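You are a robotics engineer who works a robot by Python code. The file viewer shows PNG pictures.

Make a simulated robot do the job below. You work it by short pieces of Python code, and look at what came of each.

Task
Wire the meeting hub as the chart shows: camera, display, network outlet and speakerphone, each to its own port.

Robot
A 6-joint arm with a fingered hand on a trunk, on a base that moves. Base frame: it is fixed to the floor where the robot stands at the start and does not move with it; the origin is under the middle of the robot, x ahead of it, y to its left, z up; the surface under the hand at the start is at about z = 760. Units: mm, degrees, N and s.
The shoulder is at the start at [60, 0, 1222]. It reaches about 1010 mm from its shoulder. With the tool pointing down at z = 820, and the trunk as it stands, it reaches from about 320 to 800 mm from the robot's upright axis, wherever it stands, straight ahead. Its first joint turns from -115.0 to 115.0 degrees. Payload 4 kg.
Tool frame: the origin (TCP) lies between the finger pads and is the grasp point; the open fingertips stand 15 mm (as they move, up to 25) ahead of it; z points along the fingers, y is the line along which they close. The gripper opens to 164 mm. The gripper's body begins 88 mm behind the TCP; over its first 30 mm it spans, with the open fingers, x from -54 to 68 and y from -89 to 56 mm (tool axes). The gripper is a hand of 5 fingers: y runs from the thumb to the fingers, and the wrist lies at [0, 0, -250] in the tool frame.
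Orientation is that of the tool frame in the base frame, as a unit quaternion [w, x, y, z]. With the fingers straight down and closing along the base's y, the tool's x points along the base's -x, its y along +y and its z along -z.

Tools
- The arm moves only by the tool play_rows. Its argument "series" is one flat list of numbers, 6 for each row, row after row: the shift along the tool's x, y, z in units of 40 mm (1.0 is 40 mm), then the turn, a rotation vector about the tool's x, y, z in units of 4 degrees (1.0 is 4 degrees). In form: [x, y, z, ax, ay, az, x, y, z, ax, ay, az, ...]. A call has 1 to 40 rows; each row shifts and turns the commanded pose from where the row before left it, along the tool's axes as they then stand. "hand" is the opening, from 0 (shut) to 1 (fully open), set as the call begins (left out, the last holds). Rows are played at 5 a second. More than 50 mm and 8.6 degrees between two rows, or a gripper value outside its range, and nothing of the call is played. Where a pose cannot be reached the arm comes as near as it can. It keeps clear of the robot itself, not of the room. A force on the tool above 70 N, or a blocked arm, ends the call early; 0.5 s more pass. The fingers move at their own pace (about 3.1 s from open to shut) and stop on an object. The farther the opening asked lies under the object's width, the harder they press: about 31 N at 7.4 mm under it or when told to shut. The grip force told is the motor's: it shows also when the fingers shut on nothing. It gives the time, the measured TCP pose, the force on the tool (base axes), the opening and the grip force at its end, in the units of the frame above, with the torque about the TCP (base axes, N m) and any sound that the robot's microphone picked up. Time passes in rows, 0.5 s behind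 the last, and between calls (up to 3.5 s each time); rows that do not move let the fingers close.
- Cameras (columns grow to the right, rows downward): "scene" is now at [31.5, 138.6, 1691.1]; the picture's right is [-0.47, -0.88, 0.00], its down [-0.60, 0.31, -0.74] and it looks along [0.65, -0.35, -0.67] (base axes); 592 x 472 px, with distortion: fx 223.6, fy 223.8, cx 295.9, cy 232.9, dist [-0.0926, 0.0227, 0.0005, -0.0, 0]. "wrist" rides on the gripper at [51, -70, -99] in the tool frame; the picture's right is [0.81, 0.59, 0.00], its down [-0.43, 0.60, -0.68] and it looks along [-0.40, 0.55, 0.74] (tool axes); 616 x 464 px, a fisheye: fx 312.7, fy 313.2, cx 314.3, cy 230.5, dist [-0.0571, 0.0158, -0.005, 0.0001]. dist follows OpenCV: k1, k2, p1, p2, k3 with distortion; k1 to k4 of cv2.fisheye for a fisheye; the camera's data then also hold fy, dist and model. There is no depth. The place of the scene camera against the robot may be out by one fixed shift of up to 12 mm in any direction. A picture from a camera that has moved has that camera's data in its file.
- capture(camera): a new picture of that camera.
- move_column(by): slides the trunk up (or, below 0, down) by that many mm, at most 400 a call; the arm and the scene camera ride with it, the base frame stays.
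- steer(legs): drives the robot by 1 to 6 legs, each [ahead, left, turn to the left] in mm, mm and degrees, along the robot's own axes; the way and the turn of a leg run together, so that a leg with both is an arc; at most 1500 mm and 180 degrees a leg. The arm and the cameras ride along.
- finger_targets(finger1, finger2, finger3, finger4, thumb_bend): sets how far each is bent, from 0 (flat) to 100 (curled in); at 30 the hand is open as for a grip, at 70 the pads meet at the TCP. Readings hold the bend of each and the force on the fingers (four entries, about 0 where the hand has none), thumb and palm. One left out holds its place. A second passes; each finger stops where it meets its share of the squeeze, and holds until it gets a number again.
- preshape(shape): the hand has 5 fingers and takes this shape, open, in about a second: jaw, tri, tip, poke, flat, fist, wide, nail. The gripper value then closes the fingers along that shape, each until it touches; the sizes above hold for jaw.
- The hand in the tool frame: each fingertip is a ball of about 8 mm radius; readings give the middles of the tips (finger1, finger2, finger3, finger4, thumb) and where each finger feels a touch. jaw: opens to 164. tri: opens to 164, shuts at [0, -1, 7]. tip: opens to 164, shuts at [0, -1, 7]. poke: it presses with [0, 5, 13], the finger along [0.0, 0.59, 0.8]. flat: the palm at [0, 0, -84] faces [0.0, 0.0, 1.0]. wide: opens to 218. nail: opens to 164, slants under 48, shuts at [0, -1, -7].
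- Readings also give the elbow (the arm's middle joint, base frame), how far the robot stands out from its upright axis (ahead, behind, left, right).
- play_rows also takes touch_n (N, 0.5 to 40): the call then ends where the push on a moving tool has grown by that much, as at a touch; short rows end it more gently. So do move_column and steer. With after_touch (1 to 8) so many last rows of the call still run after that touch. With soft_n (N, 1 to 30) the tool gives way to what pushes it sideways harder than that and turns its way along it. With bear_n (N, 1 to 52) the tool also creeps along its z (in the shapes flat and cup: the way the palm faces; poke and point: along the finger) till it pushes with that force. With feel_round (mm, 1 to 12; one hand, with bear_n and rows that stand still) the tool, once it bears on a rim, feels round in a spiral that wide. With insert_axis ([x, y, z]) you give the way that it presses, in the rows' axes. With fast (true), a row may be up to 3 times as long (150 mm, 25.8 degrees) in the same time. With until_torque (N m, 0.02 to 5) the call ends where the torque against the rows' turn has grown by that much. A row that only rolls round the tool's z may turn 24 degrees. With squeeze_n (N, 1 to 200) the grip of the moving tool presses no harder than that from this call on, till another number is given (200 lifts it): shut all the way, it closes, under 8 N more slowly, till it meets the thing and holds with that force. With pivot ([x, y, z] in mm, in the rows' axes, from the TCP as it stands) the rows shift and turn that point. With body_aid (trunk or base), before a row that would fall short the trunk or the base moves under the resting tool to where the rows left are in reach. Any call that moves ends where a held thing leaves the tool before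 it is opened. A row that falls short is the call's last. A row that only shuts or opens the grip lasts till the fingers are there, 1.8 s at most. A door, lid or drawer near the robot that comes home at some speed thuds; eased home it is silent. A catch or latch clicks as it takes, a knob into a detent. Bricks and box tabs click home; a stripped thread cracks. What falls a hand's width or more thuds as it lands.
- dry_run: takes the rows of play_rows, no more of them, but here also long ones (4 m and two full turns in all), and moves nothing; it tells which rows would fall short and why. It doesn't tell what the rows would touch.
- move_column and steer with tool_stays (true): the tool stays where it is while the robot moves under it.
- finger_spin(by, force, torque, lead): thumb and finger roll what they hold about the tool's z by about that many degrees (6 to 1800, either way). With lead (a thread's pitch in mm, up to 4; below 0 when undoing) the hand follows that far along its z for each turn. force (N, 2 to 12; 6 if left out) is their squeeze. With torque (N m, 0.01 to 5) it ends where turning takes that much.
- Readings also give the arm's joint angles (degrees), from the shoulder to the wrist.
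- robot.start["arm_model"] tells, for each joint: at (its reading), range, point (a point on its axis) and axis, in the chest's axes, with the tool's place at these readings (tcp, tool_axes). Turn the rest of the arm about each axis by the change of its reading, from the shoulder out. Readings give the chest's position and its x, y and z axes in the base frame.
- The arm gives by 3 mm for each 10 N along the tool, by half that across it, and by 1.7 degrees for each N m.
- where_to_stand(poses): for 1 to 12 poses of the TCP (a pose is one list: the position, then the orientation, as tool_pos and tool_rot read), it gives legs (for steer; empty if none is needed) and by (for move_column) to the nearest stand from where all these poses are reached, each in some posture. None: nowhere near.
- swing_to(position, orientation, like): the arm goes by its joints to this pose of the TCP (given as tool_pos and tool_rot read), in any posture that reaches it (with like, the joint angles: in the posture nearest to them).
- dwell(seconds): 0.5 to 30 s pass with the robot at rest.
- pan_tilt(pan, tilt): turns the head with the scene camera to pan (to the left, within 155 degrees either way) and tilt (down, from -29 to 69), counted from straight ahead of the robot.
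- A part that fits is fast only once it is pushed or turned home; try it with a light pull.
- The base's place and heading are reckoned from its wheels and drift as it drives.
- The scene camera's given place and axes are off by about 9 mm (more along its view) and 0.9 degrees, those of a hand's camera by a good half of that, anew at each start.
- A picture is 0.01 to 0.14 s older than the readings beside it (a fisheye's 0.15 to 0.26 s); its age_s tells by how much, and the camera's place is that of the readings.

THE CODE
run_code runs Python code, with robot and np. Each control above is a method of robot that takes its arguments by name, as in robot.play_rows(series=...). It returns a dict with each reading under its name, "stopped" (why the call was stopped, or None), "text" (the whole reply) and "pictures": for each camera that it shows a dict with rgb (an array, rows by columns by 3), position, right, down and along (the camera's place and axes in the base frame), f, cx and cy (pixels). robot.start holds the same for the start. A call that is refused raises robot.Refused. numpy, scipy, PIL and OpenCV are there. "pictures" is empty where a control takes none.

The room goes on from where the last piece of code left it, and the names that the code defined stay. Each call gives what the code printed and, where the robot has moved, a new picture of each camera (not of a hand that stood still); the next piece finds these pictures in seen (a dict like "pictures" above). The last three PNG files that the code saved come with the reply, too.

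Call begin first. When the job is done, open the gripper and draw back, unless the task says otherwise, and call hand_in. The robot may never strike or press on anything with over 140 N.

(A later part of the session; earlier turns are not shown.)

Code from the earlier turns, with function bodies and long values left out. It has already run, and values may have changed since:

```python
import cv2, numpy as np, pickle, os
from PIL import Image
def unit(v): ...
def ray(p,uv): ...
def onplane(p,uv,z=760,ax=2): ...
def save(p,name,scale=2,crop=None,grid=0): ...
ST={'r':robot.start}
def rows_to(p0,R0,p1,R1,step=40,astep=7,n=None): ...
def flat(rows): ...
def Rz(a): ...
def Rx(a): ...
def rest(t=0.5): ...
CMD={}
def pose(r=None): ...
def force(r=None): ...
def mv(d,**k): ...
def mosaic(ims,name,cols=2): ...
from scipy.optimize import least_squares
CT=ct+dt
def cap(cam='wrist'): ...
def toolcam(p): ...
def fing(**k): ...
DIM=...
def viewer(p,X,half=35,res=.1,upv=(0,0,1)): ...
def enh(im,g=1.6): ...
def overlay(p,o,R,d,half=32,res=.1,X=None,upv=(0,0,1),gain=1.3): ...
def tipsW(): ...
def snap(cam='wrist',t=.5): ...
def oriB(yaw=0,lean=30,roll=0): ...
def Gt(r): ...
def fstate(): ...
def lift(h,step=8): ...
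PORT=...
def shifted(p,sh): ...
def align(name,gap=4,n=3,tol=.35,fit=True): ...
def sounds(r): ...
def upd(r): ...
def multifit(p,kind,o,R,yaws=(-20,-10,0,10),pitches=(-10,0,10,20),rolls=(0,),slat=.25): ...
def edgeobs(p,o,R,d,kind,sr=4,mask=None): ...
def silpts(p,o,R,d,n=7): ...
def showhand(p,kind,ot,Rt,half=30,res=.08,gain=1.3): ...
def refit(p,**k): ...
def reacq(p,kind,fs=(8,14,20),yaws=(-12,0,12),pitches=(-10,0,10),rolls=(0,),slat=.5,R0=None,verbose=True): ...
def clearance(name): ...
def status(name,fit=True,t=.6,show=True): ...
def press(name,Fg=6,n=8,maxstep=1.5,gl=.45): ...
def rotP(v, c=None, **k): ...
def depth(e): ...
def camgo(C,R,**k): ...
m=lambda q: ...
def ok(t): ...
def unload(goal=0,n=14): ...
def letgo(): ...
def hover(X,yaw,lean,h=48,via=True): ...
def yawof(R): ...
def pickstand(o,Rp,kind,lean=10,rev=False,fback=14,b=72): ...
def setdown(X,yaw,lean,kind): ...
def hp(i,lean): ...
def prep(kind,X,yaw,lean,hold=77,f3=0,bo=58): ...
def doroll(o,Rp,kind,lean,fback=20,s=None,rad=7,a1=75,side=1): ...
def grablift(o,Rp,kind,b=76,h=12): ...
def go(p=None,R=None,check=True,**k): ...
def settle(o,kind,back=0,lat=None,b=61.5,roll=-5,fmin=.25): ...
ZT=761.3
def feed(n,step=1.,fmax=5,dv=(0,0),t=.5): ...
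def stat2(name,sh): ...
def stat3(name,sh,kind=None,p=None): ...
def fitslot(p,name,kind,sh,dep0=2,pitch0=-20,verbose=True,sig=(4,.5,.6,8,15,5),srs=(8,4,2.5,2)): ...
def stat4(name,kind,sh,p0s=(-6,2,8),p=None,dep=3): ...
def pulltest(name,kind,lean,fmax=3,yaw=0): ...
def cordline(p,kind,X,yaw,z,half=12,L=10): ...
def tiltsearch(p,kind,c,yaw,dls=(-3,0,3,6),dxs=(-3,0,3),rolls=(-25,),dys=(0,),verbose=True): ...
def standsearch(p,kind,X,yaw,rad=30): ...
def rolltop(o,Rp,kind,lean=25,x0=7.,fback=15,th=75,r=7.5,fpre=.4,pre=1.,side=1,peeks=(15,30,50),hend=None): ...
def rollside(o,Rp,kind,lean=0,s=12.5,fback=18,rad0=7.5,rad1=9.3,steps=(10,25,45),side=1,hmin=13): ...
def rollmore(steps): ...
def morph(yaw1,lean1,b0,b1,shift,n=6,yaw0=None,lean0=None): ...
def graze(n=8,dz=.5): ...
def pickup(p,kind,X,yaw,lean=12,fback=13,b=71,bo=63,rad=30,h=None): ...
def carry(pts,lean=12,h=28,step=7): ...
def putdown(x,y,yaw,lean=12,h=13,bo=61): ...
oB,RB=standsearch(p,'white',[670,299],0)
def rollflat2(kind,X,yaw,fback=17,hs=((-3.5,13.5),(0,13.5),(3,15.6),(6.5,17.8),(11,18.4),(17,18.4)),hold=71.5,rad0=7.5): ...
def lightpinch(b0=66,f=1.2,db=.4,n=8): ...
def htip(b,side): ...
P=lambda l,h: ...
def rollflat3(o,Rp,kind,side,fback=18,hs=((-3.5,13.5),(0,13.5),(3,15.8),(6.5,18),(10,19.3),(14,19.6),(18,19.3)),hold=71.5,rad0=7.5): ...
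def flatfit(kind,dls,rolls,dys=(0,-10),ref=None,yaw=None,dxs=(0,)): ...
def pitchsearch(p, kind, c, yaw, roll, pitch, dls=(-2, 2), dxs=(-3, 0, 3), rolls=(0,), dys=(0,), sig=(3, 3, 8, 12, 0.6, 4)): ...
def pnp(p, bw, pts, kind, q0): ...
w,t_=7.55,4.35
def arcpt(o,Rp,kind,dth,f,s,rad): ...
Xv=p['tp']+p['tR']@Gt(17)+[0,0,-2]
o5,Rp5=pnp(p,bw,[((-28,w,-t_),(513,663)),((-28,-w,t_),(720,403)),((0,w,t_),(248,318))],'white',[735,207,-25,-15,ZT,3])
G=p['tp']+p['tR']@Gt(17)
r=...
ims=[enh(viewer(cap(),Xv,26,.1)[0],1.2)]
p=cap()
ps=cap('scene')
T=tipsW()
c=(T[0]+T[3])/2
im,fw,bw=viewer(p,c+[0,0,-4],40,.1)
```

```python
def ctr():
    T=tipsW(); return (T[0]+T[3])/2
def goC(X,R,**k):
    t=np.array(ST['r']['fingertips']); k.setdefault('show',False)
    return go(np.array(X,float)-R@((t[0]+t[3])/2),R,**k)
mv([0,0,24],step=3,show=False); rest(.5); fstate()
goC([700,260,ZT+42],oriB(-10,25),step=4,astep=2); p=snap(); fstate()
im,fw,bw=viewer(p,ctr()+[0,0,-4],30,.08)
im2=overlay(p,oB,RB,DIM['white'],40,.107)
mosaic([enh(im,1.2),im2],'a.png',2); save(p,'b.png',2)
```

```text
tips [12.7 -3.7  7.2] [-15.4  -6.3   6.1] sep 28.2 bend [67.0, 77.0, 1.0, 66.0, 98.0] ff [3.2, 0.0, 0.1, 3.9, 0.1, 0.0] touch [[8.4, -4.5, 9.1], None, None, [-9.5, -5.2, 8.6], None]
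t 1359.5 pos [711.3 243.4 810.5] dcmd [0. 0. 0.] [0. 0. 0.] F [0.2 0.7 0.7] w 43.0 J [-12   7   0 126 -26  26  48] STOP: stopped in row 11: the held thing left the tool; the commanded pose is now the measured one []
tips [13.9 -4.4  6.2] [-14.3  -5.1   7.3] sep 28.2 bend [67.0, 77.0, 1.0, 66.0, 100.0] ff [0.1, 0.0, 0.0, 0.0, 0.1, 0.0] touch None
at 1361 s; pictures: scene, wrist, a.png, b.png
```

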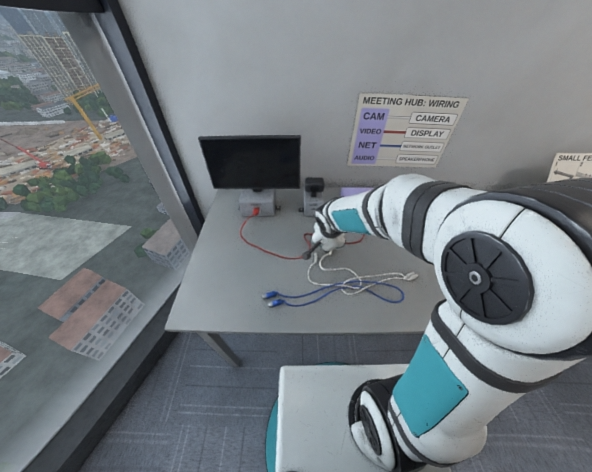

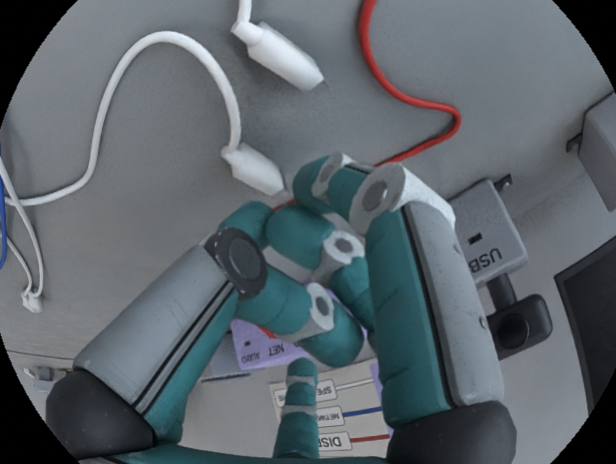

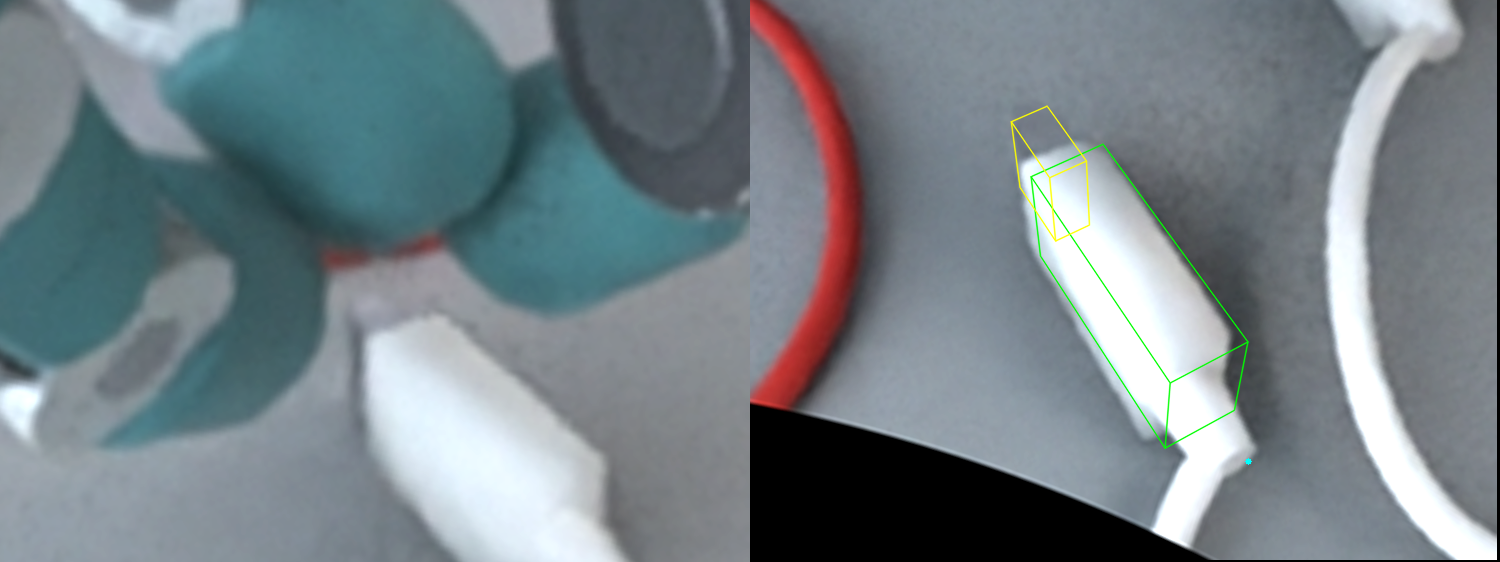

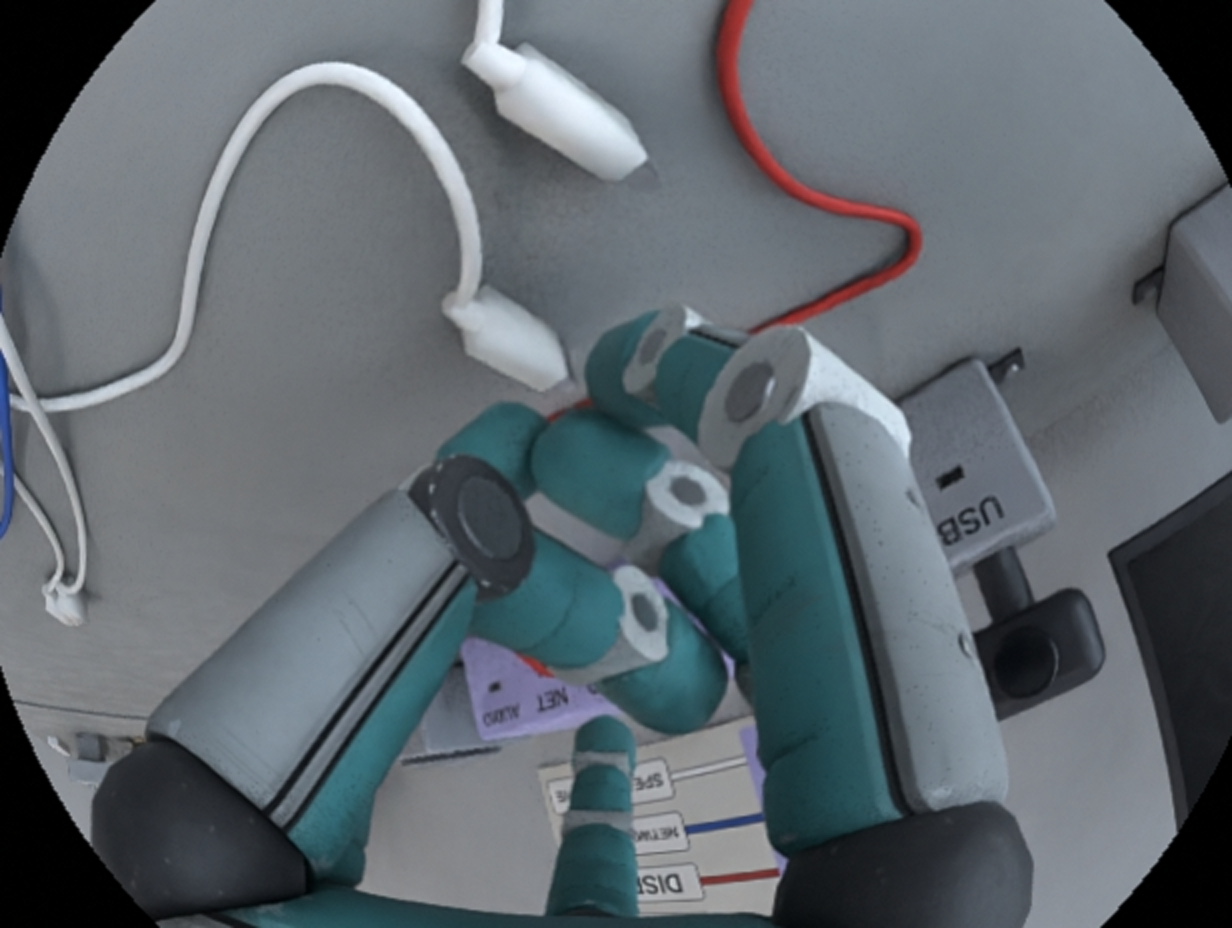

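```python
pA=p
oA,RA=standsearch(p,'white',onplane(p,[258,170],ZT+8),-5,rad=30); print(oA,yawof(RA))
lift(50)
fing(finger2=0,finger3=0); rest(1)
TP={1:[],4:[],2:[],3:[],5:[]}
for b in (20,30,40,50,55,60,65,70,75,80,85,90):
    fing(finger1=b,finger4=30); r=rest(.5); TP[1].append([b,r['bend'][0],*r['fingertips'][0]])
print(np.array(TP[1]).round(1))
fing(finger1=30); rest(1)
for b in (50,60,70,80):
    fing(finger4=b); r=rest(.6); TP[4].append([b,r['bend'][3],*r['fingertips'][3]])
print(np.array(TP[4]).round(1)); print(r['fingertips'])
print(robot.start.keys())
```

```text
Traceback (most recent call last):
  File "code185", line 2, in <module>
    oA,RA=standsearch(p,'white',onplane(p,[258,170],ZT+8),-5,rad=30); print(oA,yawof(RA))
          ~~~~~~~~~~~^^^^^^^^^^^^^^^^^^^^^^^^^^^^^^^^^^^^^^^^^^^^^^^
  File "code142", line 2, in standsearch
    o,Rp,d=findplug(p,kind,X,yaw,rad=rad); y=yawof(Rp); out=[]; tm=tealmask(p,2)
           ~~~~~~~~^^^^^^^^^^^^^^^^^^^^^^
  File "code37", line 16, in findplug
    c,y0=segplug(p,kind,X,rad,thr); y0=(y0-yaw+90)%180-90+yaw; d=DIM[kind]; best=None
         ~~~~~~~^^^^^^^^^^^^^^^^^^
  File "code37", line 8, in segplug
    im=ortho(q,[X[0]+rad,X[1]+rad,z],[0,-1,0],[-1,0,0],2*rad,2*rad,res)[...,0]
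                         ~^^^
IndexError: index 1 is out of bounds for axis 0 with size 1
at 1361 s; pictures: none, as the robot has not moved
```

```python
oA,RA=standsearch(p,'white',onplane(p,[258,170],ZT+8)[0],-5,rad=30); print(oA,yawof(RA))
imA=overlay(p,oA,RA,DIM['white'],30,.1)
lift(50)
fing(finger2=0,finger3=0); rest(1)
TP={1:[],4:[],2:[],3:[],5:[]}
for b in (20,30,40,50,55,60,65,70,75,80,85,90):
    fing(finger1=b,finger4=30); r=rest(.5); TP[1].append([b,r['bend'][0],*r['fingertips'][0]])
print(np.array(TP[1]).round(1))
fing(finger1=30); rest(1)
for b in (50,60,70,80):
    fing(finger4=b); r=rest(.6); TP[4].append([b,r['bend'][3],*r['fingertips'][3]])
print(np.array(TP[4]).round(1)); print(r['fingertips'])
print(robot.start.keys())
mosaic([imA],'a.png',1)
```

```text
white front [720.  241.5] yaw -10.0 table 762.1 n 49
[(2005, 42, [720.0, 241.5, -10.1]), (1935, 39, [720.2, 241.3, -10.1]), (947, 28, [716.0, 242.0, -10.8]), (603, 23, [723.8, 240.1, -11.6])]
[719.95 241.49 769.61] -10.05818566854194
[[ 20.   24.   91.9 -30.    3.7]
 [ 30.   30.   86.2 -27.9   6.3]
 [ 40.   40.   65.9 -21.1   5.8]
 [ 50.   50.   47.5 -15.6   7. ]
 [ 55.   55.   36.8 -12.1   7.1]
 [ 60.   60.   27.   -8.7   7.2]
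 [ 65.   65.   17.2  -6.2   7.2]
 [ 70.   70.    8.3  -1.6   7.1]
 [ 75.   75.    0.2   0.3   0.3]
 [ 80.   80.   -6.3   1.5  -8.9]
 [ 85.   85.  -12.6   5.  -18.1]
 [ 90.   89.  -16.2   6.2 -25.6]]
[[ 50.   50.  -46.2 -14.4   6.6]
 [ 60.   60.  -27.8  -8.8   7.4]
 [ 70.   70.   -7.9  -3.4   6.5]
 [ 80.   80.    8.4   2.8  -7.6]]
[[84.8, -27.4, 6.4], [68.5, 94.6, -10.7], [-69.2, 95.6, -11.1], [8.4, 2.8, -7.6], [-0.5, 28.5, -34.9]]
dict_keys(['stopped', 'text', 'time_s', 'tool_pos', 'tool_rot', 'ft_force', 'wrist_torque', 'grip_width', 'gripper_force', 'shape', 'bend', 'finger forces', 'fingertips', 'joint angles', 'elbow', 'trunk travel left (down, up)', 'robot x, y, heading', 'stands out', 'chest position', 'chest axes', 'head pan, tilt', 'pictures', 'arm_model'])
at 1392 s; pictures: scene, wrist, a.png
```

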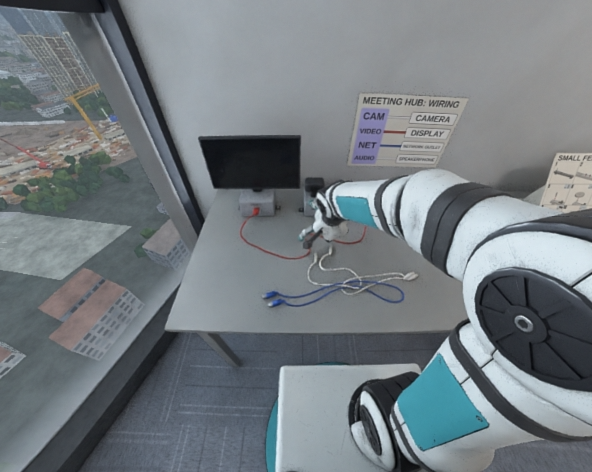

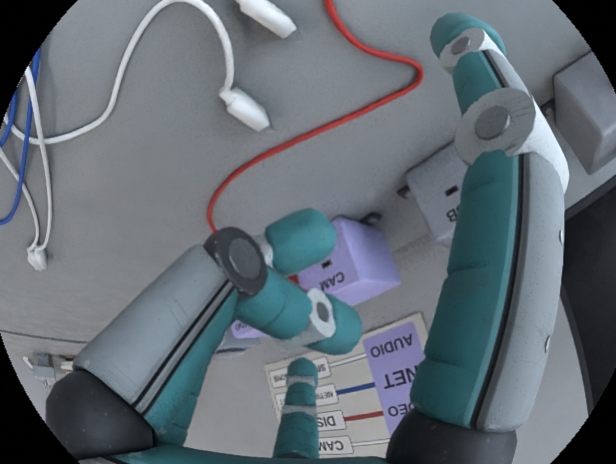

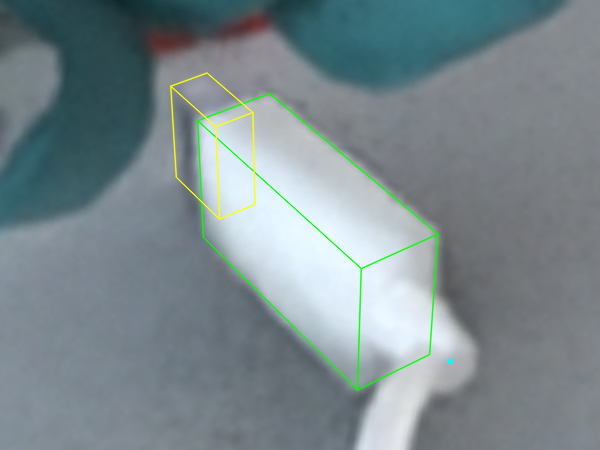

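```python
pB=seen['wrist'] if False else cap()
def fplane(p,uv,off,az=-18):
    tc=toolcam(p); d=ray(tc,np.array([uv],float))[0]; n=np.array([np.sin(np.radians(az)),-np.cos(np.radians(az)),0]); e=np.array([np.cos(np.radians(az)),np.sin(np.radians(az)),0])
    s=(off-n@tc['position'])/(n@d); X=tc['position']+s*d; return (X@e).round(1),X[2].round(1)
for off in (7,9,11):
    print(off,'b30 PIP',fplane(pB,(492,121),off),'DIP',fplane(pB,(461,45),off-1),' b67 PIP',fplane(pA,(374,196),off),'DIP',fplane(pA,(327,172),off-1), 'MCP',fplane(pA,(450,450),off))
print(robot.start['text'][:3000])
```

```text
7 b30 PIP (np.float64(74.9), np.float64(-45.8)) DIP (np.float64(87.1), np.float64(-12.1))  b67 PIP (np.float64(45.4), np.float64(-36.4)) DIP (np.float64(29.0), np.float64(-4.6)) MCP (np.float64(49.6), np.float64(-88.9))
9 b30 PIP (np.float64(74.6), np.float64(-48.4)) DIP (np.float64(86.1), np.float64(-16.6))  b67 PIP (np.float64(46.8), np.float64(-39.6)) DIP (np.float64(31.3), np.float64(-9.5)) MCP (np.float64(50.8), np.float64(-89.0))
11 b30 PIP (np.float64(74.3), np.float64(-51.1)) DIP (np.float64(85.1), np.float64(-21.1))  b67 PIP (np.float64(48.2), np.float64(-42.8)) DIP (np.float64(33.7), np.float64(-14.4)) MCP (np.float64(52.0), np.float64(-89.1))
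time_s: 0.0
tool_pos: [473.9, -130.6, 1071.3]
tool_rot: [-0.001, 0.0, 1.0, 0.0]
ft_force: [0.1, 0.0, -0.4]
wrist_torque: [-0.01, -0.03, 0.01]
grip_width: 163.9
gripper_force: 0.0
shape: jaw
bend: [30.0, 30.0, 30.0, 30.0, 30.0]
finger forces: [0.1, 0.1, 0.1, 0.1, 0.1, 0.0]
fingertips: [[85.2, -28.1, 6.8], [52.6, 73.5, 7.2], [-52.4, 72.9, 6.9], [-84.8, -28.7, 7.2], [-0.1, -89.8, 6.8]]
joint angles: [17.6, 10.9, 0.0, 120.8, 0.0, 48.4, -107.6]
elbow: [161.2, -33.0, 1560.3]
trunk travel left (down, up): [-750.0, 240.0]
robot x, y, heading: [-1.5, 0.9, 0.1]
stands out: [570.0, 308.0, 308.0, 308.0]
chest position: [1.1, 0.1, 1220.9]
chest axes: [[1.0, 0.0, -0.001], [0.0, 1.0, -0.0004], [0.001, 0.0004, 1.0]]
head pan, tilt: [-27.9, 42.3]
at 1392 s; pictures: none, as the robot has not moved
```

```python
AZ=np.radians([-18,54,126,198,-90])
_B=np.array([0,24,30,40,50,60,65,70,75,80,85,90,100.]); _R=np.array([117,96.7,90,69.5,49.3,28.8,18.5,8.3,-.2,-7.6,-13.5,-19,-28.5]); _Z=np.array([-11,3.7,7,7,7,7,7,7,.2,-8.3,-17.5,-25.6,-35])
def ftip(i,b):
    r=np.interp(b,_B,_R); return np.array([r*np.cos(AZ[i]),r*np.sin(AZ[i]),np.interp(b,_B,_Z)])
def fchain(i,b):
    r=np.interp(b,_B,_R); z=np.interp(b,_B,_Z); L=np.array([48,34,23.3])
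    def pts(q):
        a=np.cumsum([q[0],q[1],.75*q[1]]); return np.r_[[[50,-88]],np.array([50,-88])+np.cumsum(np.c_[-L*np.sin(a),L*np.cos(a)],0)]
    s=least_squares(lambda q:pts(q)[-1]-[r,z],[0,.4]); Q=pts(s.x)
    return np.c_[Q[:,0]*np.cos(AZ[i]),Q[:,0]*np.sin(AZ[i]),Q[:,1]]
def spheres(bends):
    S=[];N=[]
    for i,b in enumerate(bends):
        Q=fchain(i,b); rad=[13,11.5,9.5,8]
        for k in range(3):
            for f in (0,.33,.67): S.append([*(Q[k]*(1-f)+Q[k+1]*f),rad[k]*(1-f)+rad[k+1]*f]); N.append(f'f{i+1}.{k}')
        S.append([*Q[3],8]); N.append(f'f{i+1}.tip')
    for z in (-98,-125):
        for a in np.radians(np.arange(0,360,30)): S.append([46*np.cos(a),46*np.sin(a),z,10]); N.append('body')
    for z in (-170,-210,-250): S.append([0,0,z,50]); N.append('wrist')
    S.append([*(np.array([51,-70,-99])-8*np.array([-.4,.55,.74])),21]); N.append('cam')
    return np.array(S),np.array(N)
def grip(iA,iB,bA,lam,sep=22.3):
    tA=ftip(iA,bA); bs=np.arange(50,70,.05); bB=bs[np.argmin([abs(np.linalg.norm(ftip(iB,b)-tA)-sep) for b in bs])]
    tB=ftip(iB,bB); n=unit(tA-tB); C=(tA+tB)/2
    fr=-unit(np.array([np.cos(AZ[iA])+np.cos(AZ[iB]),np.sin(AZ[iA])+np.sin(AZ[iB]),0]))
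    a=fr*np.cos(np.radians(lam))+np.array([0,0,1])*np.sin(np.radians(lam)); a=unit(a-n*(a@n))
    return dict(iA=iA,iB=iB,bA=bA,bB=bB,n=n,a=a,C=C,M=np.c_[a,np.cross(n,a),n])   # M: flat-plug axes in the tool frame
def low(S,N,R,C,h,k=4):
    z=(S[:,:3]-C)@R.T[:,2]+h-S[:,3]; out={}
    for i in np.argsort(z):
        if N[i] not in out: out[N[i]]=round(z[i],1)
    return [(str(a),float(b)) for a,b in list(out.items())[:k]]
for bA in (75,76,77,78,79):
    for lam in (30,45):
        g_=grip(3,0,bA,lam); S,N=spheres([g_['bB'],0,0,bA,100]); Rin=g_['M'].T; Rpk=Rx(90)@Rin
        W=(S[:,:3]-g_['C'])@Rin.T
        print(bA,lam,'bB',round(g_['bB'],1),'n',g_['n'].round(2),'pick',low(S,N,Rpk,g_['C'],8),'\n     ins',low(S,N,Rin,g_['C'],43.3),'cam',(Rin@(CT-g_['C'])).round(0),'f2',W[N=='f2.tip'][0].round(0),'f3',W[N=='f3.tip'][0].round(0))
```

```text
75 30 bB 63.6 n [-0.9   0.3  -0.31] pick [('f4.2', -0.3), ('f1.tip', 0.0), ('f4.tip', 0.0), ('f4.1', 2.7)] 
     ins [('cam', -5.6), ('f1.1', 5.4), ('f1.0', 10.5), ('f1.2', 11.7)] cam [-95.  66. -28.] f2 [ 80.  80. -19.] f3 [ 67.  23. 105.]
75 45 bB 63.6 n [-0.9   0.3  -0.31] pick [('f4.2', -3.6), ('f4.1', -2.5), ('f1.tip', 0.0), ('f4.tip', 0.0)] 
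     ins [('cam', -5.6), ('f1.1', 5.4), ('f1.0', 10.5), ('f1.2', 11.7)] cam [-107.   42.  -28.] f2 [ 59.  97. -19.] f3 [ 59.  38. 105.]
76 30 bB 63.3 n [-0.86  0.33 -0.38] pick [('f4.2', -3.3), ('f4.1', -1.5), ('f1.tip', 0.0), ('f4.tip', 0.0)] 
     ins [('cam', 2.8), ('f1.1', 9.9), ('f1.2', 13.3), ('f1.0', 16.4)] cam [-95.  66. -20.] f2 [ 79.  81. -12.] f3 [ 68.  13. 106.]
76 45 bB 63.3 n [-0.86  0.33 -0.38] pick [('f4.2', -6.3), ('f4.1', -6.2), ('f1.tip', 0.0), ('f4.tip', 0.0)] 
     ins [('cam', 2.8), ('f1.1', 9.9), ('f1.2', 13.3), ('f1.0', 16.4)] cam [-108.   43.  -20.] f2 [ 59.  97. -12.] f3 [ 63.  28. 106.]
77 30 bB 63.1 n [-0.82  0.35 -0.46] pick [('f4.2', -6.4), ('f4.1', -5.7), ('f1.tip', 0.0), ('f4.tip', 0.0)] 
     ins [('cam', 11.6), ('f1.1', 14.8), ('f1.2', 15.2), ('f1.0', 22.5)] cam [-96.  66. -12.] f2 [79. 82. -6.] f3 [ 70.   3. 106.]
77 45 bB 63.1 n [-0.82  0.35 -0.46] pick [('f4.1', -11.6), ('f4.2', -9.0), ('f4.0', -5.9), ('f4.tip', -0.0)] 
     ins [('cam', 11.6), ('f1.1', 14.8), ('f1.2', 15.2), ('f1.0', 22.5)] cam [-108.   44.  -12.] f2 [60. 97. -6.] f3 [ 68.  18. 106.]
78 30 bB 63.1 n [-0.76  0.37 -0.53] pick [('f4.1', -11.1), ('f4.2', -9.4), ('f3.tip', -8.2), ('f4.0', -4.3)] 
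     ins [('f1.2', 17.3), ('f1.1', 18.2), ('cam', 20.7), ('f1.tip', 24.2)] cam [-96.  65.  -4.] f2 [78. 81.  1.] f3 [ 72.  -8. 105.]
78 45 bB 63.1 n [-0.76  0.37 -0.53] pick [('f4.1', -17.4), ('f4.0', -12.6), ('f4.2', -11.6), ('f4.tip', -0.0)] 
     ins [('f1.2', 17.3), ('f1.1', 18.2), ('cam', 20.7), ('f1.tip', 24.2)] cam [-107.   45.   -4.] f2 [61. 95.  1.] f3 [ 73.   6. 105.]
79 30 bB 63.2 n [-0.69  0.39 -0.61] pick [('f3.tip', -19.6), ('f4.1', -17.9), ('f3.2', -15.4), ('f4.0', -12.4)] 
     ins [('f1.2', 19.6), ('f1.1', 21.5), ('f1.tip', 24.2), ('cam', 30.2)] cam [-96.  63.   5.] f2 [78. 80.  7.] f3 [ 75. -20. 102.]
79 45 bB 63.2 n [-0.69  0.39 -0.61] pick [('f4.1', -23.3), ('f4.0', -19.5), ('f4.2', -14.1), ('f3.tip', -5.8)] 
     ins [('f1.2', 19.6), ('f1.1', 21.5), ('f1.tip', 24.2), ('cam', 30.2)] cam [-106.   45.    5.] f2 [63. 93.  7.] f3 [ 77.  -6. 102.]
at 1392 s; pictures: none, as the robot has not moved
```

```python
def gpose(g_,X,Rp):
    R=Rp@g_['M'].T; return np.array(X,float)-R@g_['C'],R
def dryseq(poses):
    p0,R0=CMD['p'].copy(),CMD['R'].copy(); rows=[]
    for p1,R1 in poses:
        rows+=list(rows_to(p0,R0,p1,R1,step=150,astep=25)); p0,R0=p1,R1
    print(len(rows)); return robot.dry_run(series=flat(rows))['text']
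gp=grip(3,0,74,30); gi=grip(3,0,77,30)
Rpk=Rz(-10)@Rx(90); Xp=oA+Rz(-10)@[-13,0,0]; Xp[2]=ZT+10
print(gp['bB'],gp['n'].round(2), gpose(gp,Xp,Rpk)[1].round(2), gpose(gi,PORT['CAM'],np.eye(3))[1].round(2))
print(dryseq([gpose(gp,Xp+[0,0,40],Rpk),gpose(gp,Xp,Rpk),gpose(gp,Xp+[0,0,50],Rpk),gpose(gi,[760,200,830],np.eye(3)),gpose(gi,PORT['CAM']+[-40,0,0],np.eye(3)),gpose(gi,PORT['CAM']+[-12,0,0],np.eye(3))]))
print(ST['r']['joint angles'],ST['r']['trunk travel left (down, up)'],ST['r']['robot x, y, heading'],ST['r']['chest position'])
for j in robot.start['arm_model']['joints'] if 'joints' in robot.start['arm_model'] else robot.start['arm_model'].items(): print(j)
```

```text
64.0999999999992 [-0.93  0.26 -0.24] [[ 0.26  0.79  0.56]
 [ 0.9  -0.4   0.15]
 [ 0.34  0.47 -0.81]] [[ 0.06  0.84  0.54]
 [ 0.57  0.41 -0.71]
 [-0.82  0.35 -0.46]]
9
every row is in reach
fingertips at the last pose, as now bent (base frame): [[873.0, -22.0, 734.0], [976.0, 9.0, 798.0], [950.0, -66.0, 911.0], [882.0, -46.0, 814.0], [893.0, -24.0, 842.0]]
[-13.4, 0.6, 0.0, 125.4, -18.4, 31.9, 36.7] [-470.0, 520.0] [191.3, 157.0, -13.0] [192.0, 152.9, 942.3]
('at', [17.62, 10.86, 0.0, 120.78, 0.0, 48.36, -107.63])
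('range', [[-112.0, 112.0], [-18.0, 155.0], [0.0, 0.0], [2.0, 147.0], [-164.0, 164.0], [-81.0, 81.0], [-172.0, 172.0]])
('point', [[58.9, -0.5, -99.6], [58.8, -0.5, 0.4], [77.7, -6.6, 104.3], [158.2, -32.3, 339.6], [275.1, -69.4, 282.9], [471.1, -131.5, 100.4], [471.2, -131.5, 30.4]])
('axis', [[0.001, 0.0004, -1.0], [0.3027, 0.9531, 0.0007], [0.0, 0.0, 0.0], [0.3027, 0.9531, 0.0007], [0.713, -0.226, -0.6638], [0.3028, 0.9531, 0.0007], [0.0011, 0.0004, -1.0]])
('slides', [False, False, False, False, False, False, False])
('tcp', [471.4, -131.4, -149.6])
('tool_axes', [[-1.0, -0.0001, -0.0011], [-0.0001, 1.0, 0.0004], [0.0011, 0.0004, -1.0]])
at 1392 s; pictures: scene, wrist
```

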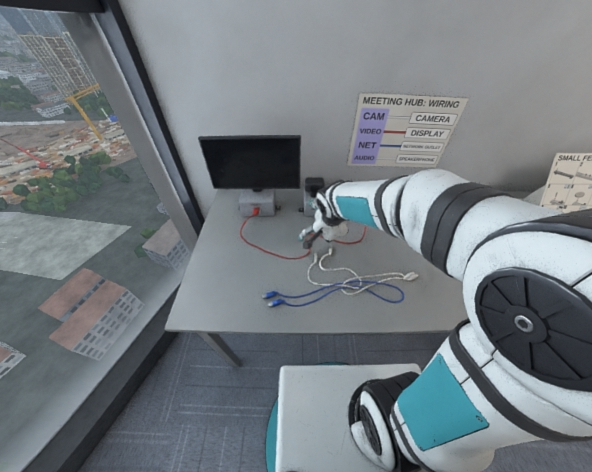

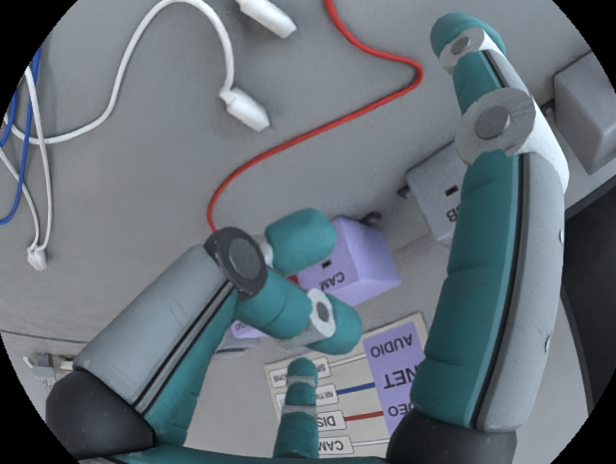

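```python
def goX(g_,X,Rp,**k):
    k.setdefault('show',False); return go(*gpose(g_,X,Rp),**k)
FN=['finger1','finger2','finger3','finger4','thumb_bend']
def fset(g_,a=None,b=None):
    k={}
    if a is not None: k[FN[g_['iA']]]=float(a)
    if b is not None: k[FN[g_['iB']]]=float(b)
    return fing(**k)
def gstate(g_,tag=''):
    r=ST['r']; t=np.array(r['fingertips']); A_,B_=t[g_['iA']],t[g_['iB']]; T=tipsW(); ff=r['finger forces']
    tc=r.get('touch') or [None]*5
    print(tag,'A',A_,'B',B_,'sep',np.linalg.norm(A_-B_).round(1),'n',unit(A_-B_).round(2),'ff',ff[:5],'h',(T[[g_['iA'],g_['iB']],2]-ZT).round(1),'F',force().round(1),'touch',tc[g_['iA']],tc[g_['iB']])
fset(gp,74,58)
goX(gp,Xp+[0,0,38],Rpk,step=8,astep=4); p=snap(); gstate(gp)
o1,R1=standsearch(p,'white',oA+RA@[-14,0,0],-10,rad=30)
im=overlay(p,o1,R1,DIM['white'],30,.09); mosaic([im],'a.png',1)
```

```text
A [-0.4  0.1  2. ] B [ 32.9 -11.5   7.2] sep 35.6 n [-0.93  0.33 -0.15] ff [0.0, 0.1, 0.1, 0.0, 0.1] h [47.4 49.2] F [ 0.1  0.2 -0.5] touch None None
white front [718.7 241.9] yaw -9.3 table 761.7 n 54
[(2334, 53, [718.7, 241.9, -9.3]), (2334, 53, [719.0, 241.8, -9.3]), (1717, 41, [720.0, 241.4, -9.9]), (901, 31, [714.0, 242.7, -9.3])]
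at 1396 s; pictures: scene, wrist, a.png
```

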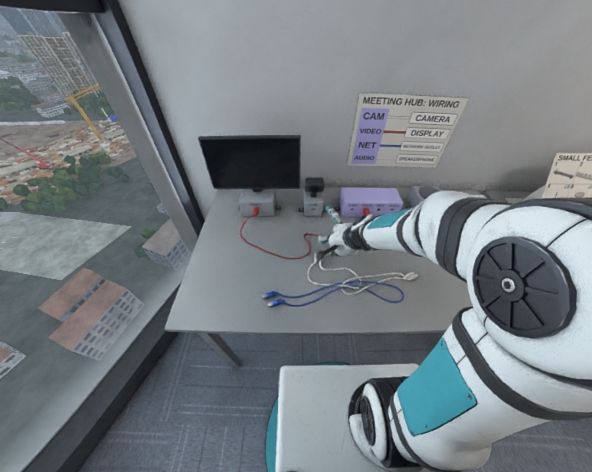

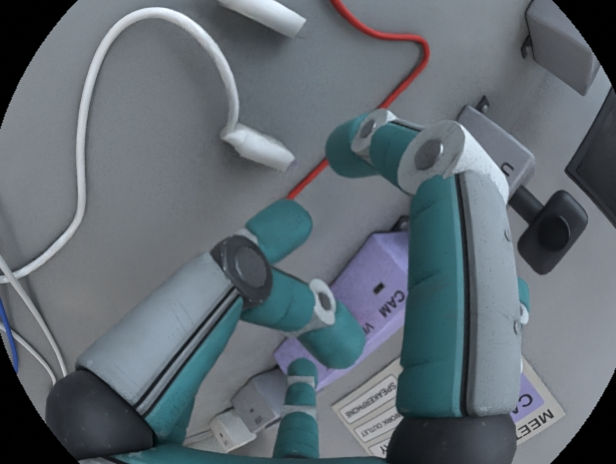

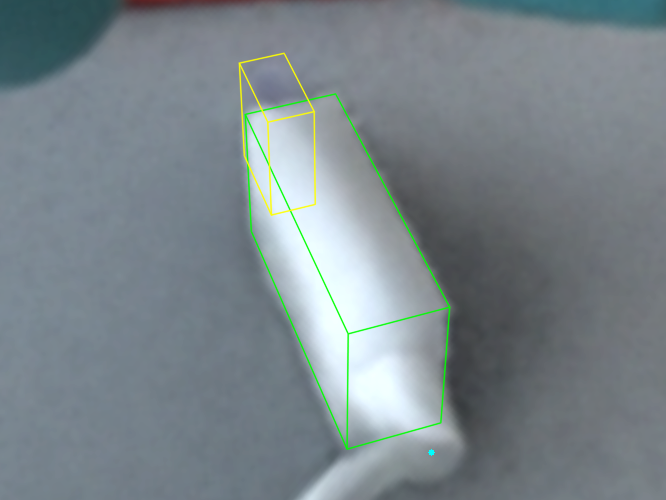

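```python
yaw=yawof(R1); Rpk=Rz(yaw)@Rx(90); nW=Rpk[:,2]
Xp=o1+Rz(yaw)@[-13,0,0]; Xp[2]=ZT
goX(gp,Xp+nW*4.2+[0,0,18],Rpk,step=4,touch_n=2); rest(.5); gstate(gp)
for h in (14,12.5,11.5,10.5,9.5,8.5):
    r=goX(gp,Xp+nW*4.2+[0,0,h],Rpk,step=1.5); r=rest(.5); gstate(gp,h)
    if max(r['finger forces'][:5])>.5 or force()[2]>1: break
p=cap(); im=overlay(p,o1,R1,DIM['white'],30,.09); mosaic([im],'a.png',1)
```

```text
A [-0.4  0.1  2. ] B [ 32.9 -11.5   7.2] sep 35.6 n [-0.93  0.33 -0.15] ff [0.0, 0.1, 0.0, 0.0, 0.0] h [18.8 20.7] F [0.6 0.1 0. ] touch None None
14 A [-0.4  0.1  2. ] B [ 32.9 -11.5   7.2] sep 35.6 n [-0.93  0.33 -0.15] ff [0.0, 0.1, 0.0, 0.0, 0.0] h [16.2 18.1] F [-0.   0.2  0.2] touch None None
12.5 A [-0.4  0.1  2. ] B [ 32.9 -11.5   7.2] sep 35.6 n [-0.93  0.33 -0.15] ff [0.0, 0.0, 0.1, 0.0, 0.0] h [13.7 15.6] F [-0.2 -0.2 -0. ] touch None None
11.5 A [-0.4  0.1  2. ] B [ 32.9 -11.5   7.2] sep 35.6 n [-0.93  0.33 -0.15] ff [0.0, 0.0, 0.0, 0.0, 0.0] h [12.3 14.2] F [-0.   0.3  0.3] touch None None
10.5 A [-0.4  0.1  2. ] B [ 32.9 -11.5   7.2] sep 35.6 n [-0.93  0.33 -0.15] ff [0.1, 0.0, 0.0, 0.0, 0.1] h [11.5 13.4] F [-0.3  0.1 -0.3] touch None None
9.5 A [-0.4  0.1  2. ] B [ 32.9 -11.5   7.2] sep 35.6 n [-0.93  0.33 -0.15] ff [0.0, 0.1, 0.1, 0.0, 0.0] h [10.9 12.8] F [-0.2  0.1  0.2] touch None None
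8.5 A [-0.4  0.1  2. ] B [ 32.9 -11.5   7.2] sep 35.6 n [-0.93  0.33 -0.15] ff [0.1, 0.0, 0.1, 0.0, 0.0] h [ 9.8 11.7] F [0.1 0.1 0.3] touch None None
at 1405 s; pictures: scene, wrist, a.png
```

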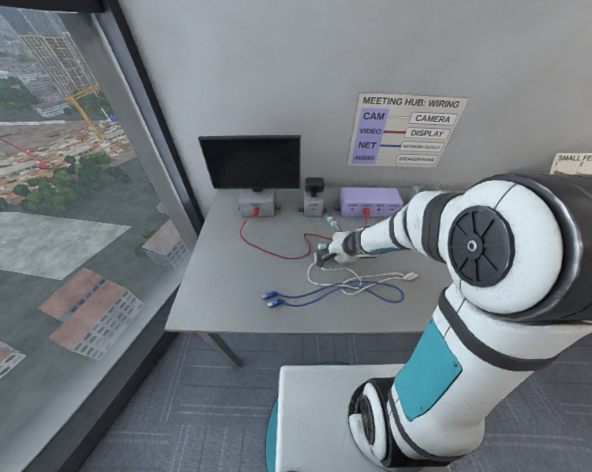

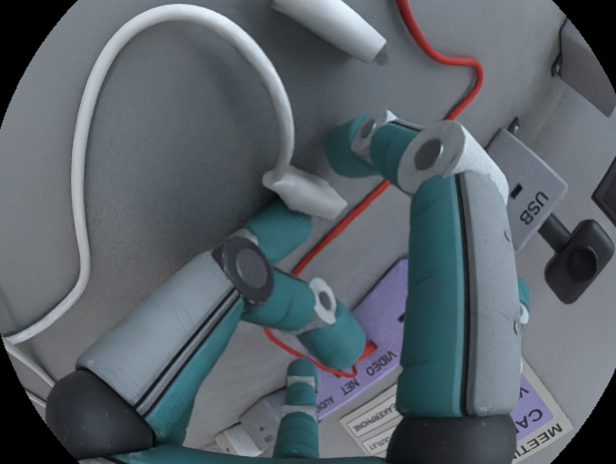

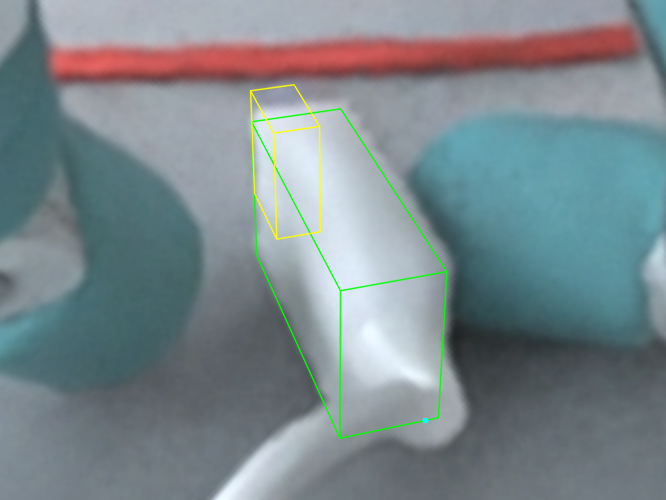

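```python
for h in (7.7,7,6.3,5.6):
    r=goX(gp,Xp+nW*4.2+[0,0,h],Rpk,step=1.5); r=rest(.5); gstate(gp,h)
    if max(r['finger forces'][:5])>.4 or force()[2]>.8: h+=.5; break
goX(gp,Xp+nW*0.8+[0,0,h],Rpk,step=1.2); rest(.5); gstate(gp,'side')
ims=[]
for a,b in ((74,62),(74.5,64.3),(75.3,65.5),(76,66.5)):
    fset(gp,a,b); rest(.5); gstate(gp,(a,b))
p=cap(); im=overlay(p,o1,R1,DIM['white'],30,.09); mosaic([im],'a.png',1)
```

```text
7.7 A [-0.4  0.1  2. ] B [ 32.9 -11.5   7.2] sep 35.6 n [-0.93  0.33 -0.15] ff [0.0, 0.0, 0.1, 0.0, 0.0] h [ 8.6 10.5] F [0.5 0.1 0.3] touch None None
7 A [-0.4  0.1  2. ] B [ 32.9 -11.5   7.2] sep 35.6 n [-0.93  0.33 -0.15] ff [0.0, 0.1, 0.1, 0.0, 0.0] h [ 8.7 10.6] F [-0.2 -0.  -0.2] touch None None
6.3 A [-1.3  0.9  0.9] B [ 32.9 -11.5   7.2] sep 36.9 n [-0.93  0.34 -0.17] ff [0.0, 0.0, 0.0, 0.2, 0.0] h [8.5 9.5] F [ 0.2 -0.2  0. ] touch None None
5.6 A [ 0.  -0.7  0.7] B [ 32.9 -11.5   7.2] sep 35.2 n [-0.93  0.31 -0.18] ff [0.1, 0.0, 0.1, 1.3, 0.1] h [ 9.1 10.2] F [0.1 0.3 1. ] touch [-3.2, -6.5, 7.5] None
side A [1.6 1.2 1. ] B [ 32.9 -11.5   7.2] sep 34.3 n [-0.91  0.37 -0.18] ff [0.0, 0.0, 0.0, 0.0, 0.0] h [8.3 8.2] F [-0.   0.1 -0.1] touch None None
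(74, 62) A [0.2 0.5 1.8] B [25.4 -2.4  8.4] sep 26.2 n [-0.96  0.11 -0.25] ff [0.1, 0.0, 0.0, 0.0, 0.0] h [7.2 9.3] F [-0.2 -0.4  1. ] touch None None
(74.5, 64.3) A [-1.5  0.8  0.7] B [19.9 -4.7  7.7] sep 23.2 n [-0.92  0.24 -0.3 ] ff [8.6, 0.1, 0.1, 2.9, 0.0] h [10.7 10. ] F [-1.3  0.1  4.6] touch [3.7, -2.9, 6.7] [14.9, -6.7, 12.7]
(75.3, 65.5) A [ 2.2 -1.2 -0.4] B [21.  -6.2  6.9] sep 20.8 n [-0.9   0.24 -0.35] ff [13.1, 0.1, 0.0, 9.0, 0.0] h [12.2 10.5] F [-0.2 -1.1  6. ] touch [7.4, -3.8, 5.9] [16.0, -7.5, 9.3]
(76, 66.5) A [  9.    3.6 -10.1] B [16.5 -7.9  6.4] sep 21.5 n [-0.35  0.54 -0.77] ff [18.6, 0.0, 0.1, 15.8, 0.1] h [25.1  9. ] F [ 2.3 -0.5 11.3] touch [10.1, -1.3, -2.8] [13.6, -7.6, 9.1]
at 1419 s; pictures: scene, wrist, a.png
```

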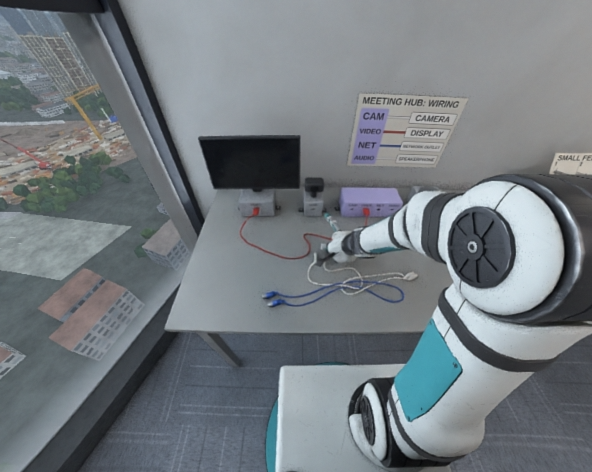

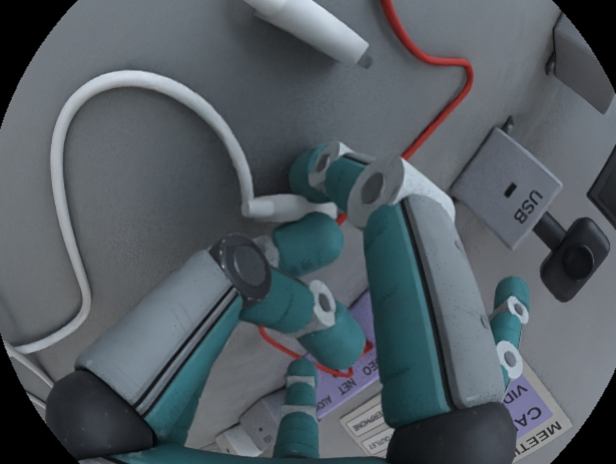

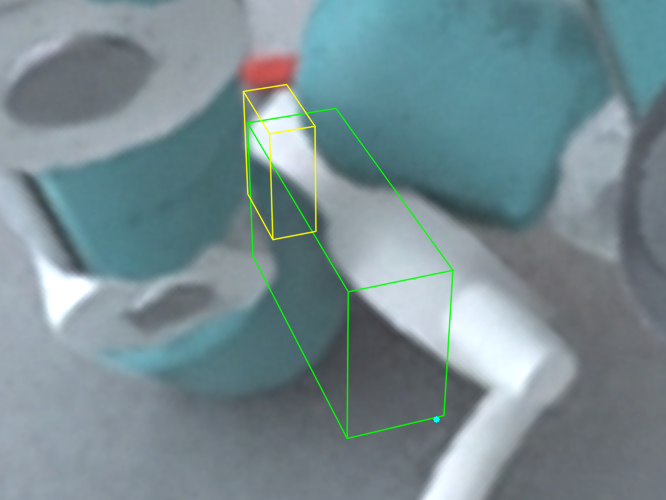

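```python
print(ST['r']['bend'])
for i in range(4):
    mv([0,0,2],step=1,show=False); rest(.5); gstate(gp,i)
print(ST['r']['bend'])
p=cap(); im,fw,bw=viewer(p,ctr(),28,.07); mosaic([enh(im,1.2)],'a.png',1)
```

```text
[65.0, 0.0, 1.0, 81.0, 100.0]
0 A [  9.2   5.2 -10.5] B [17.7 -5.5  7.1] sep 22.3 n [-0.38  0.48 -0.79] ff [12.7, 0.1, 0.0, 16.6, 0.1] h [24.9  8.5] F [-0.1 -1.   4.4] touch [9.5, 1.3, -3.3] [14.8, -3.1, 5.7]
t 1420.9 pos [704.3 233.1 775.8] dcmd [0. 0. 0.] [0. 0. 0.] F [0.3 0.7 5.3] w 45.8 J [ -1   7   0 137  88   9 -64] STOP: stopped in row 2: the held thing left the tool; the commanded pose is now the measured one []
1 A [ 5.6  2.2 -6.9] B [16.6 -4.9  6.4] sep 18.7 n [-0.59  0.38 -0.71] ff [0.2, 0.0, 0.0, 11.3, 0.1] h [24.2 13.9] F [ 1.2 -1.8 11.5] touch [4.7, -2.7, -0.5] None
2 A [ 5.6  2.2 -6.9] B [16.6 -4.9  6.4] sep 18.7 n [-0.59  0.38 -0.71] ff [0.1, 0.0, 0.0, 11.2, 0.0] h [25.9 15.6] F [ 0.6 -1.4 10.6] touch [3.5, -4.9, 1.8] None
3 A [ 4.4  2.9 -3.9] B [16.6 -4.9  6.4] sep 17.8 n [-0.69  0.44 -0.58] ff [0.0, 0.0, 0.0, 9.0, 0.0] h [24.2 16.4] F [0.1 1.4 8.8] touch [1.1, -3.9, 1.8] None
[66.0, 0.0, 1.0, 77.0, 100.0]
at 1425 s; pictures: scene, wrist, a.png
```

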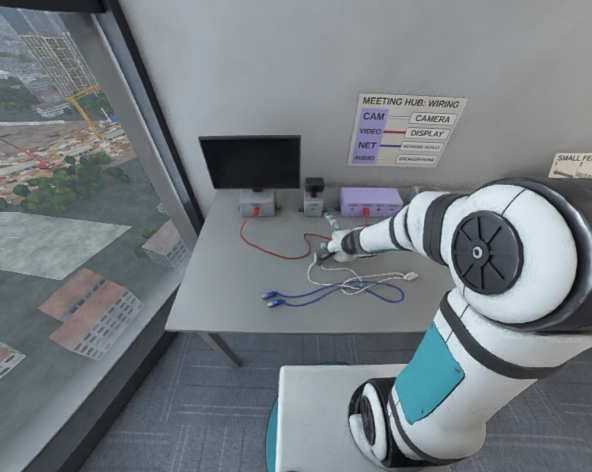

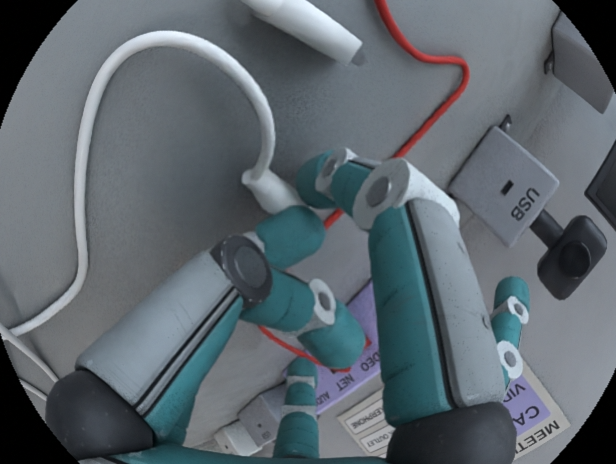

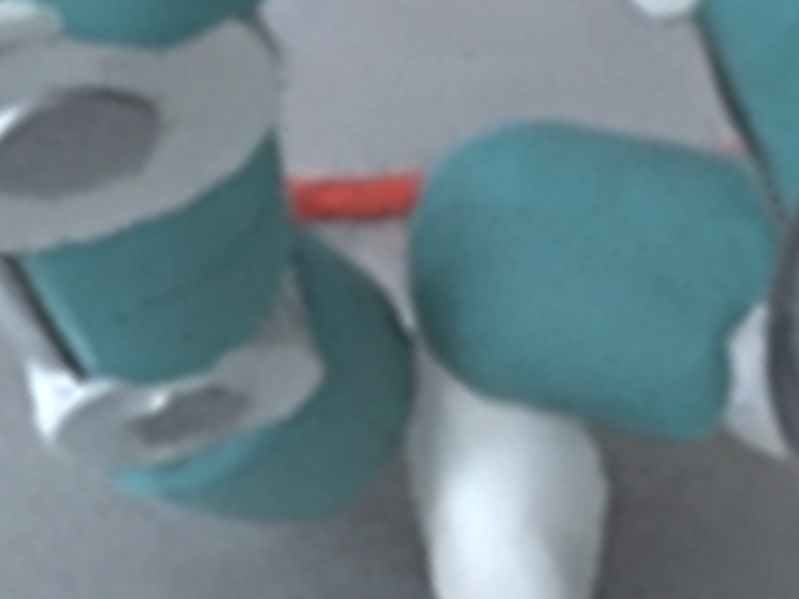

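```python
lift(32,step=3); fset(gp,74,59); p=snap()
o1,R1=standsearch(p,'white',o1+R1@[-14,0,0],-10,rad=32)
im=overlay(p,o1,R1,DIM['white'],30,.09); mosaic([im],'a.png',1)
```

```text
white front [716.9 233.6] yaw -13.6 table 761.2 n 52
[(1974, 46, [717.0, 233.6, -13.6]), (1944, 45, [716.9, 233.6, -13.6]), (1383, 31, [718.6, 232.9, -14.4]), (1121, 28, [714.7, 234.7, -12.7])]
at 1430 s; pictures: scene, wrist, a.png
```

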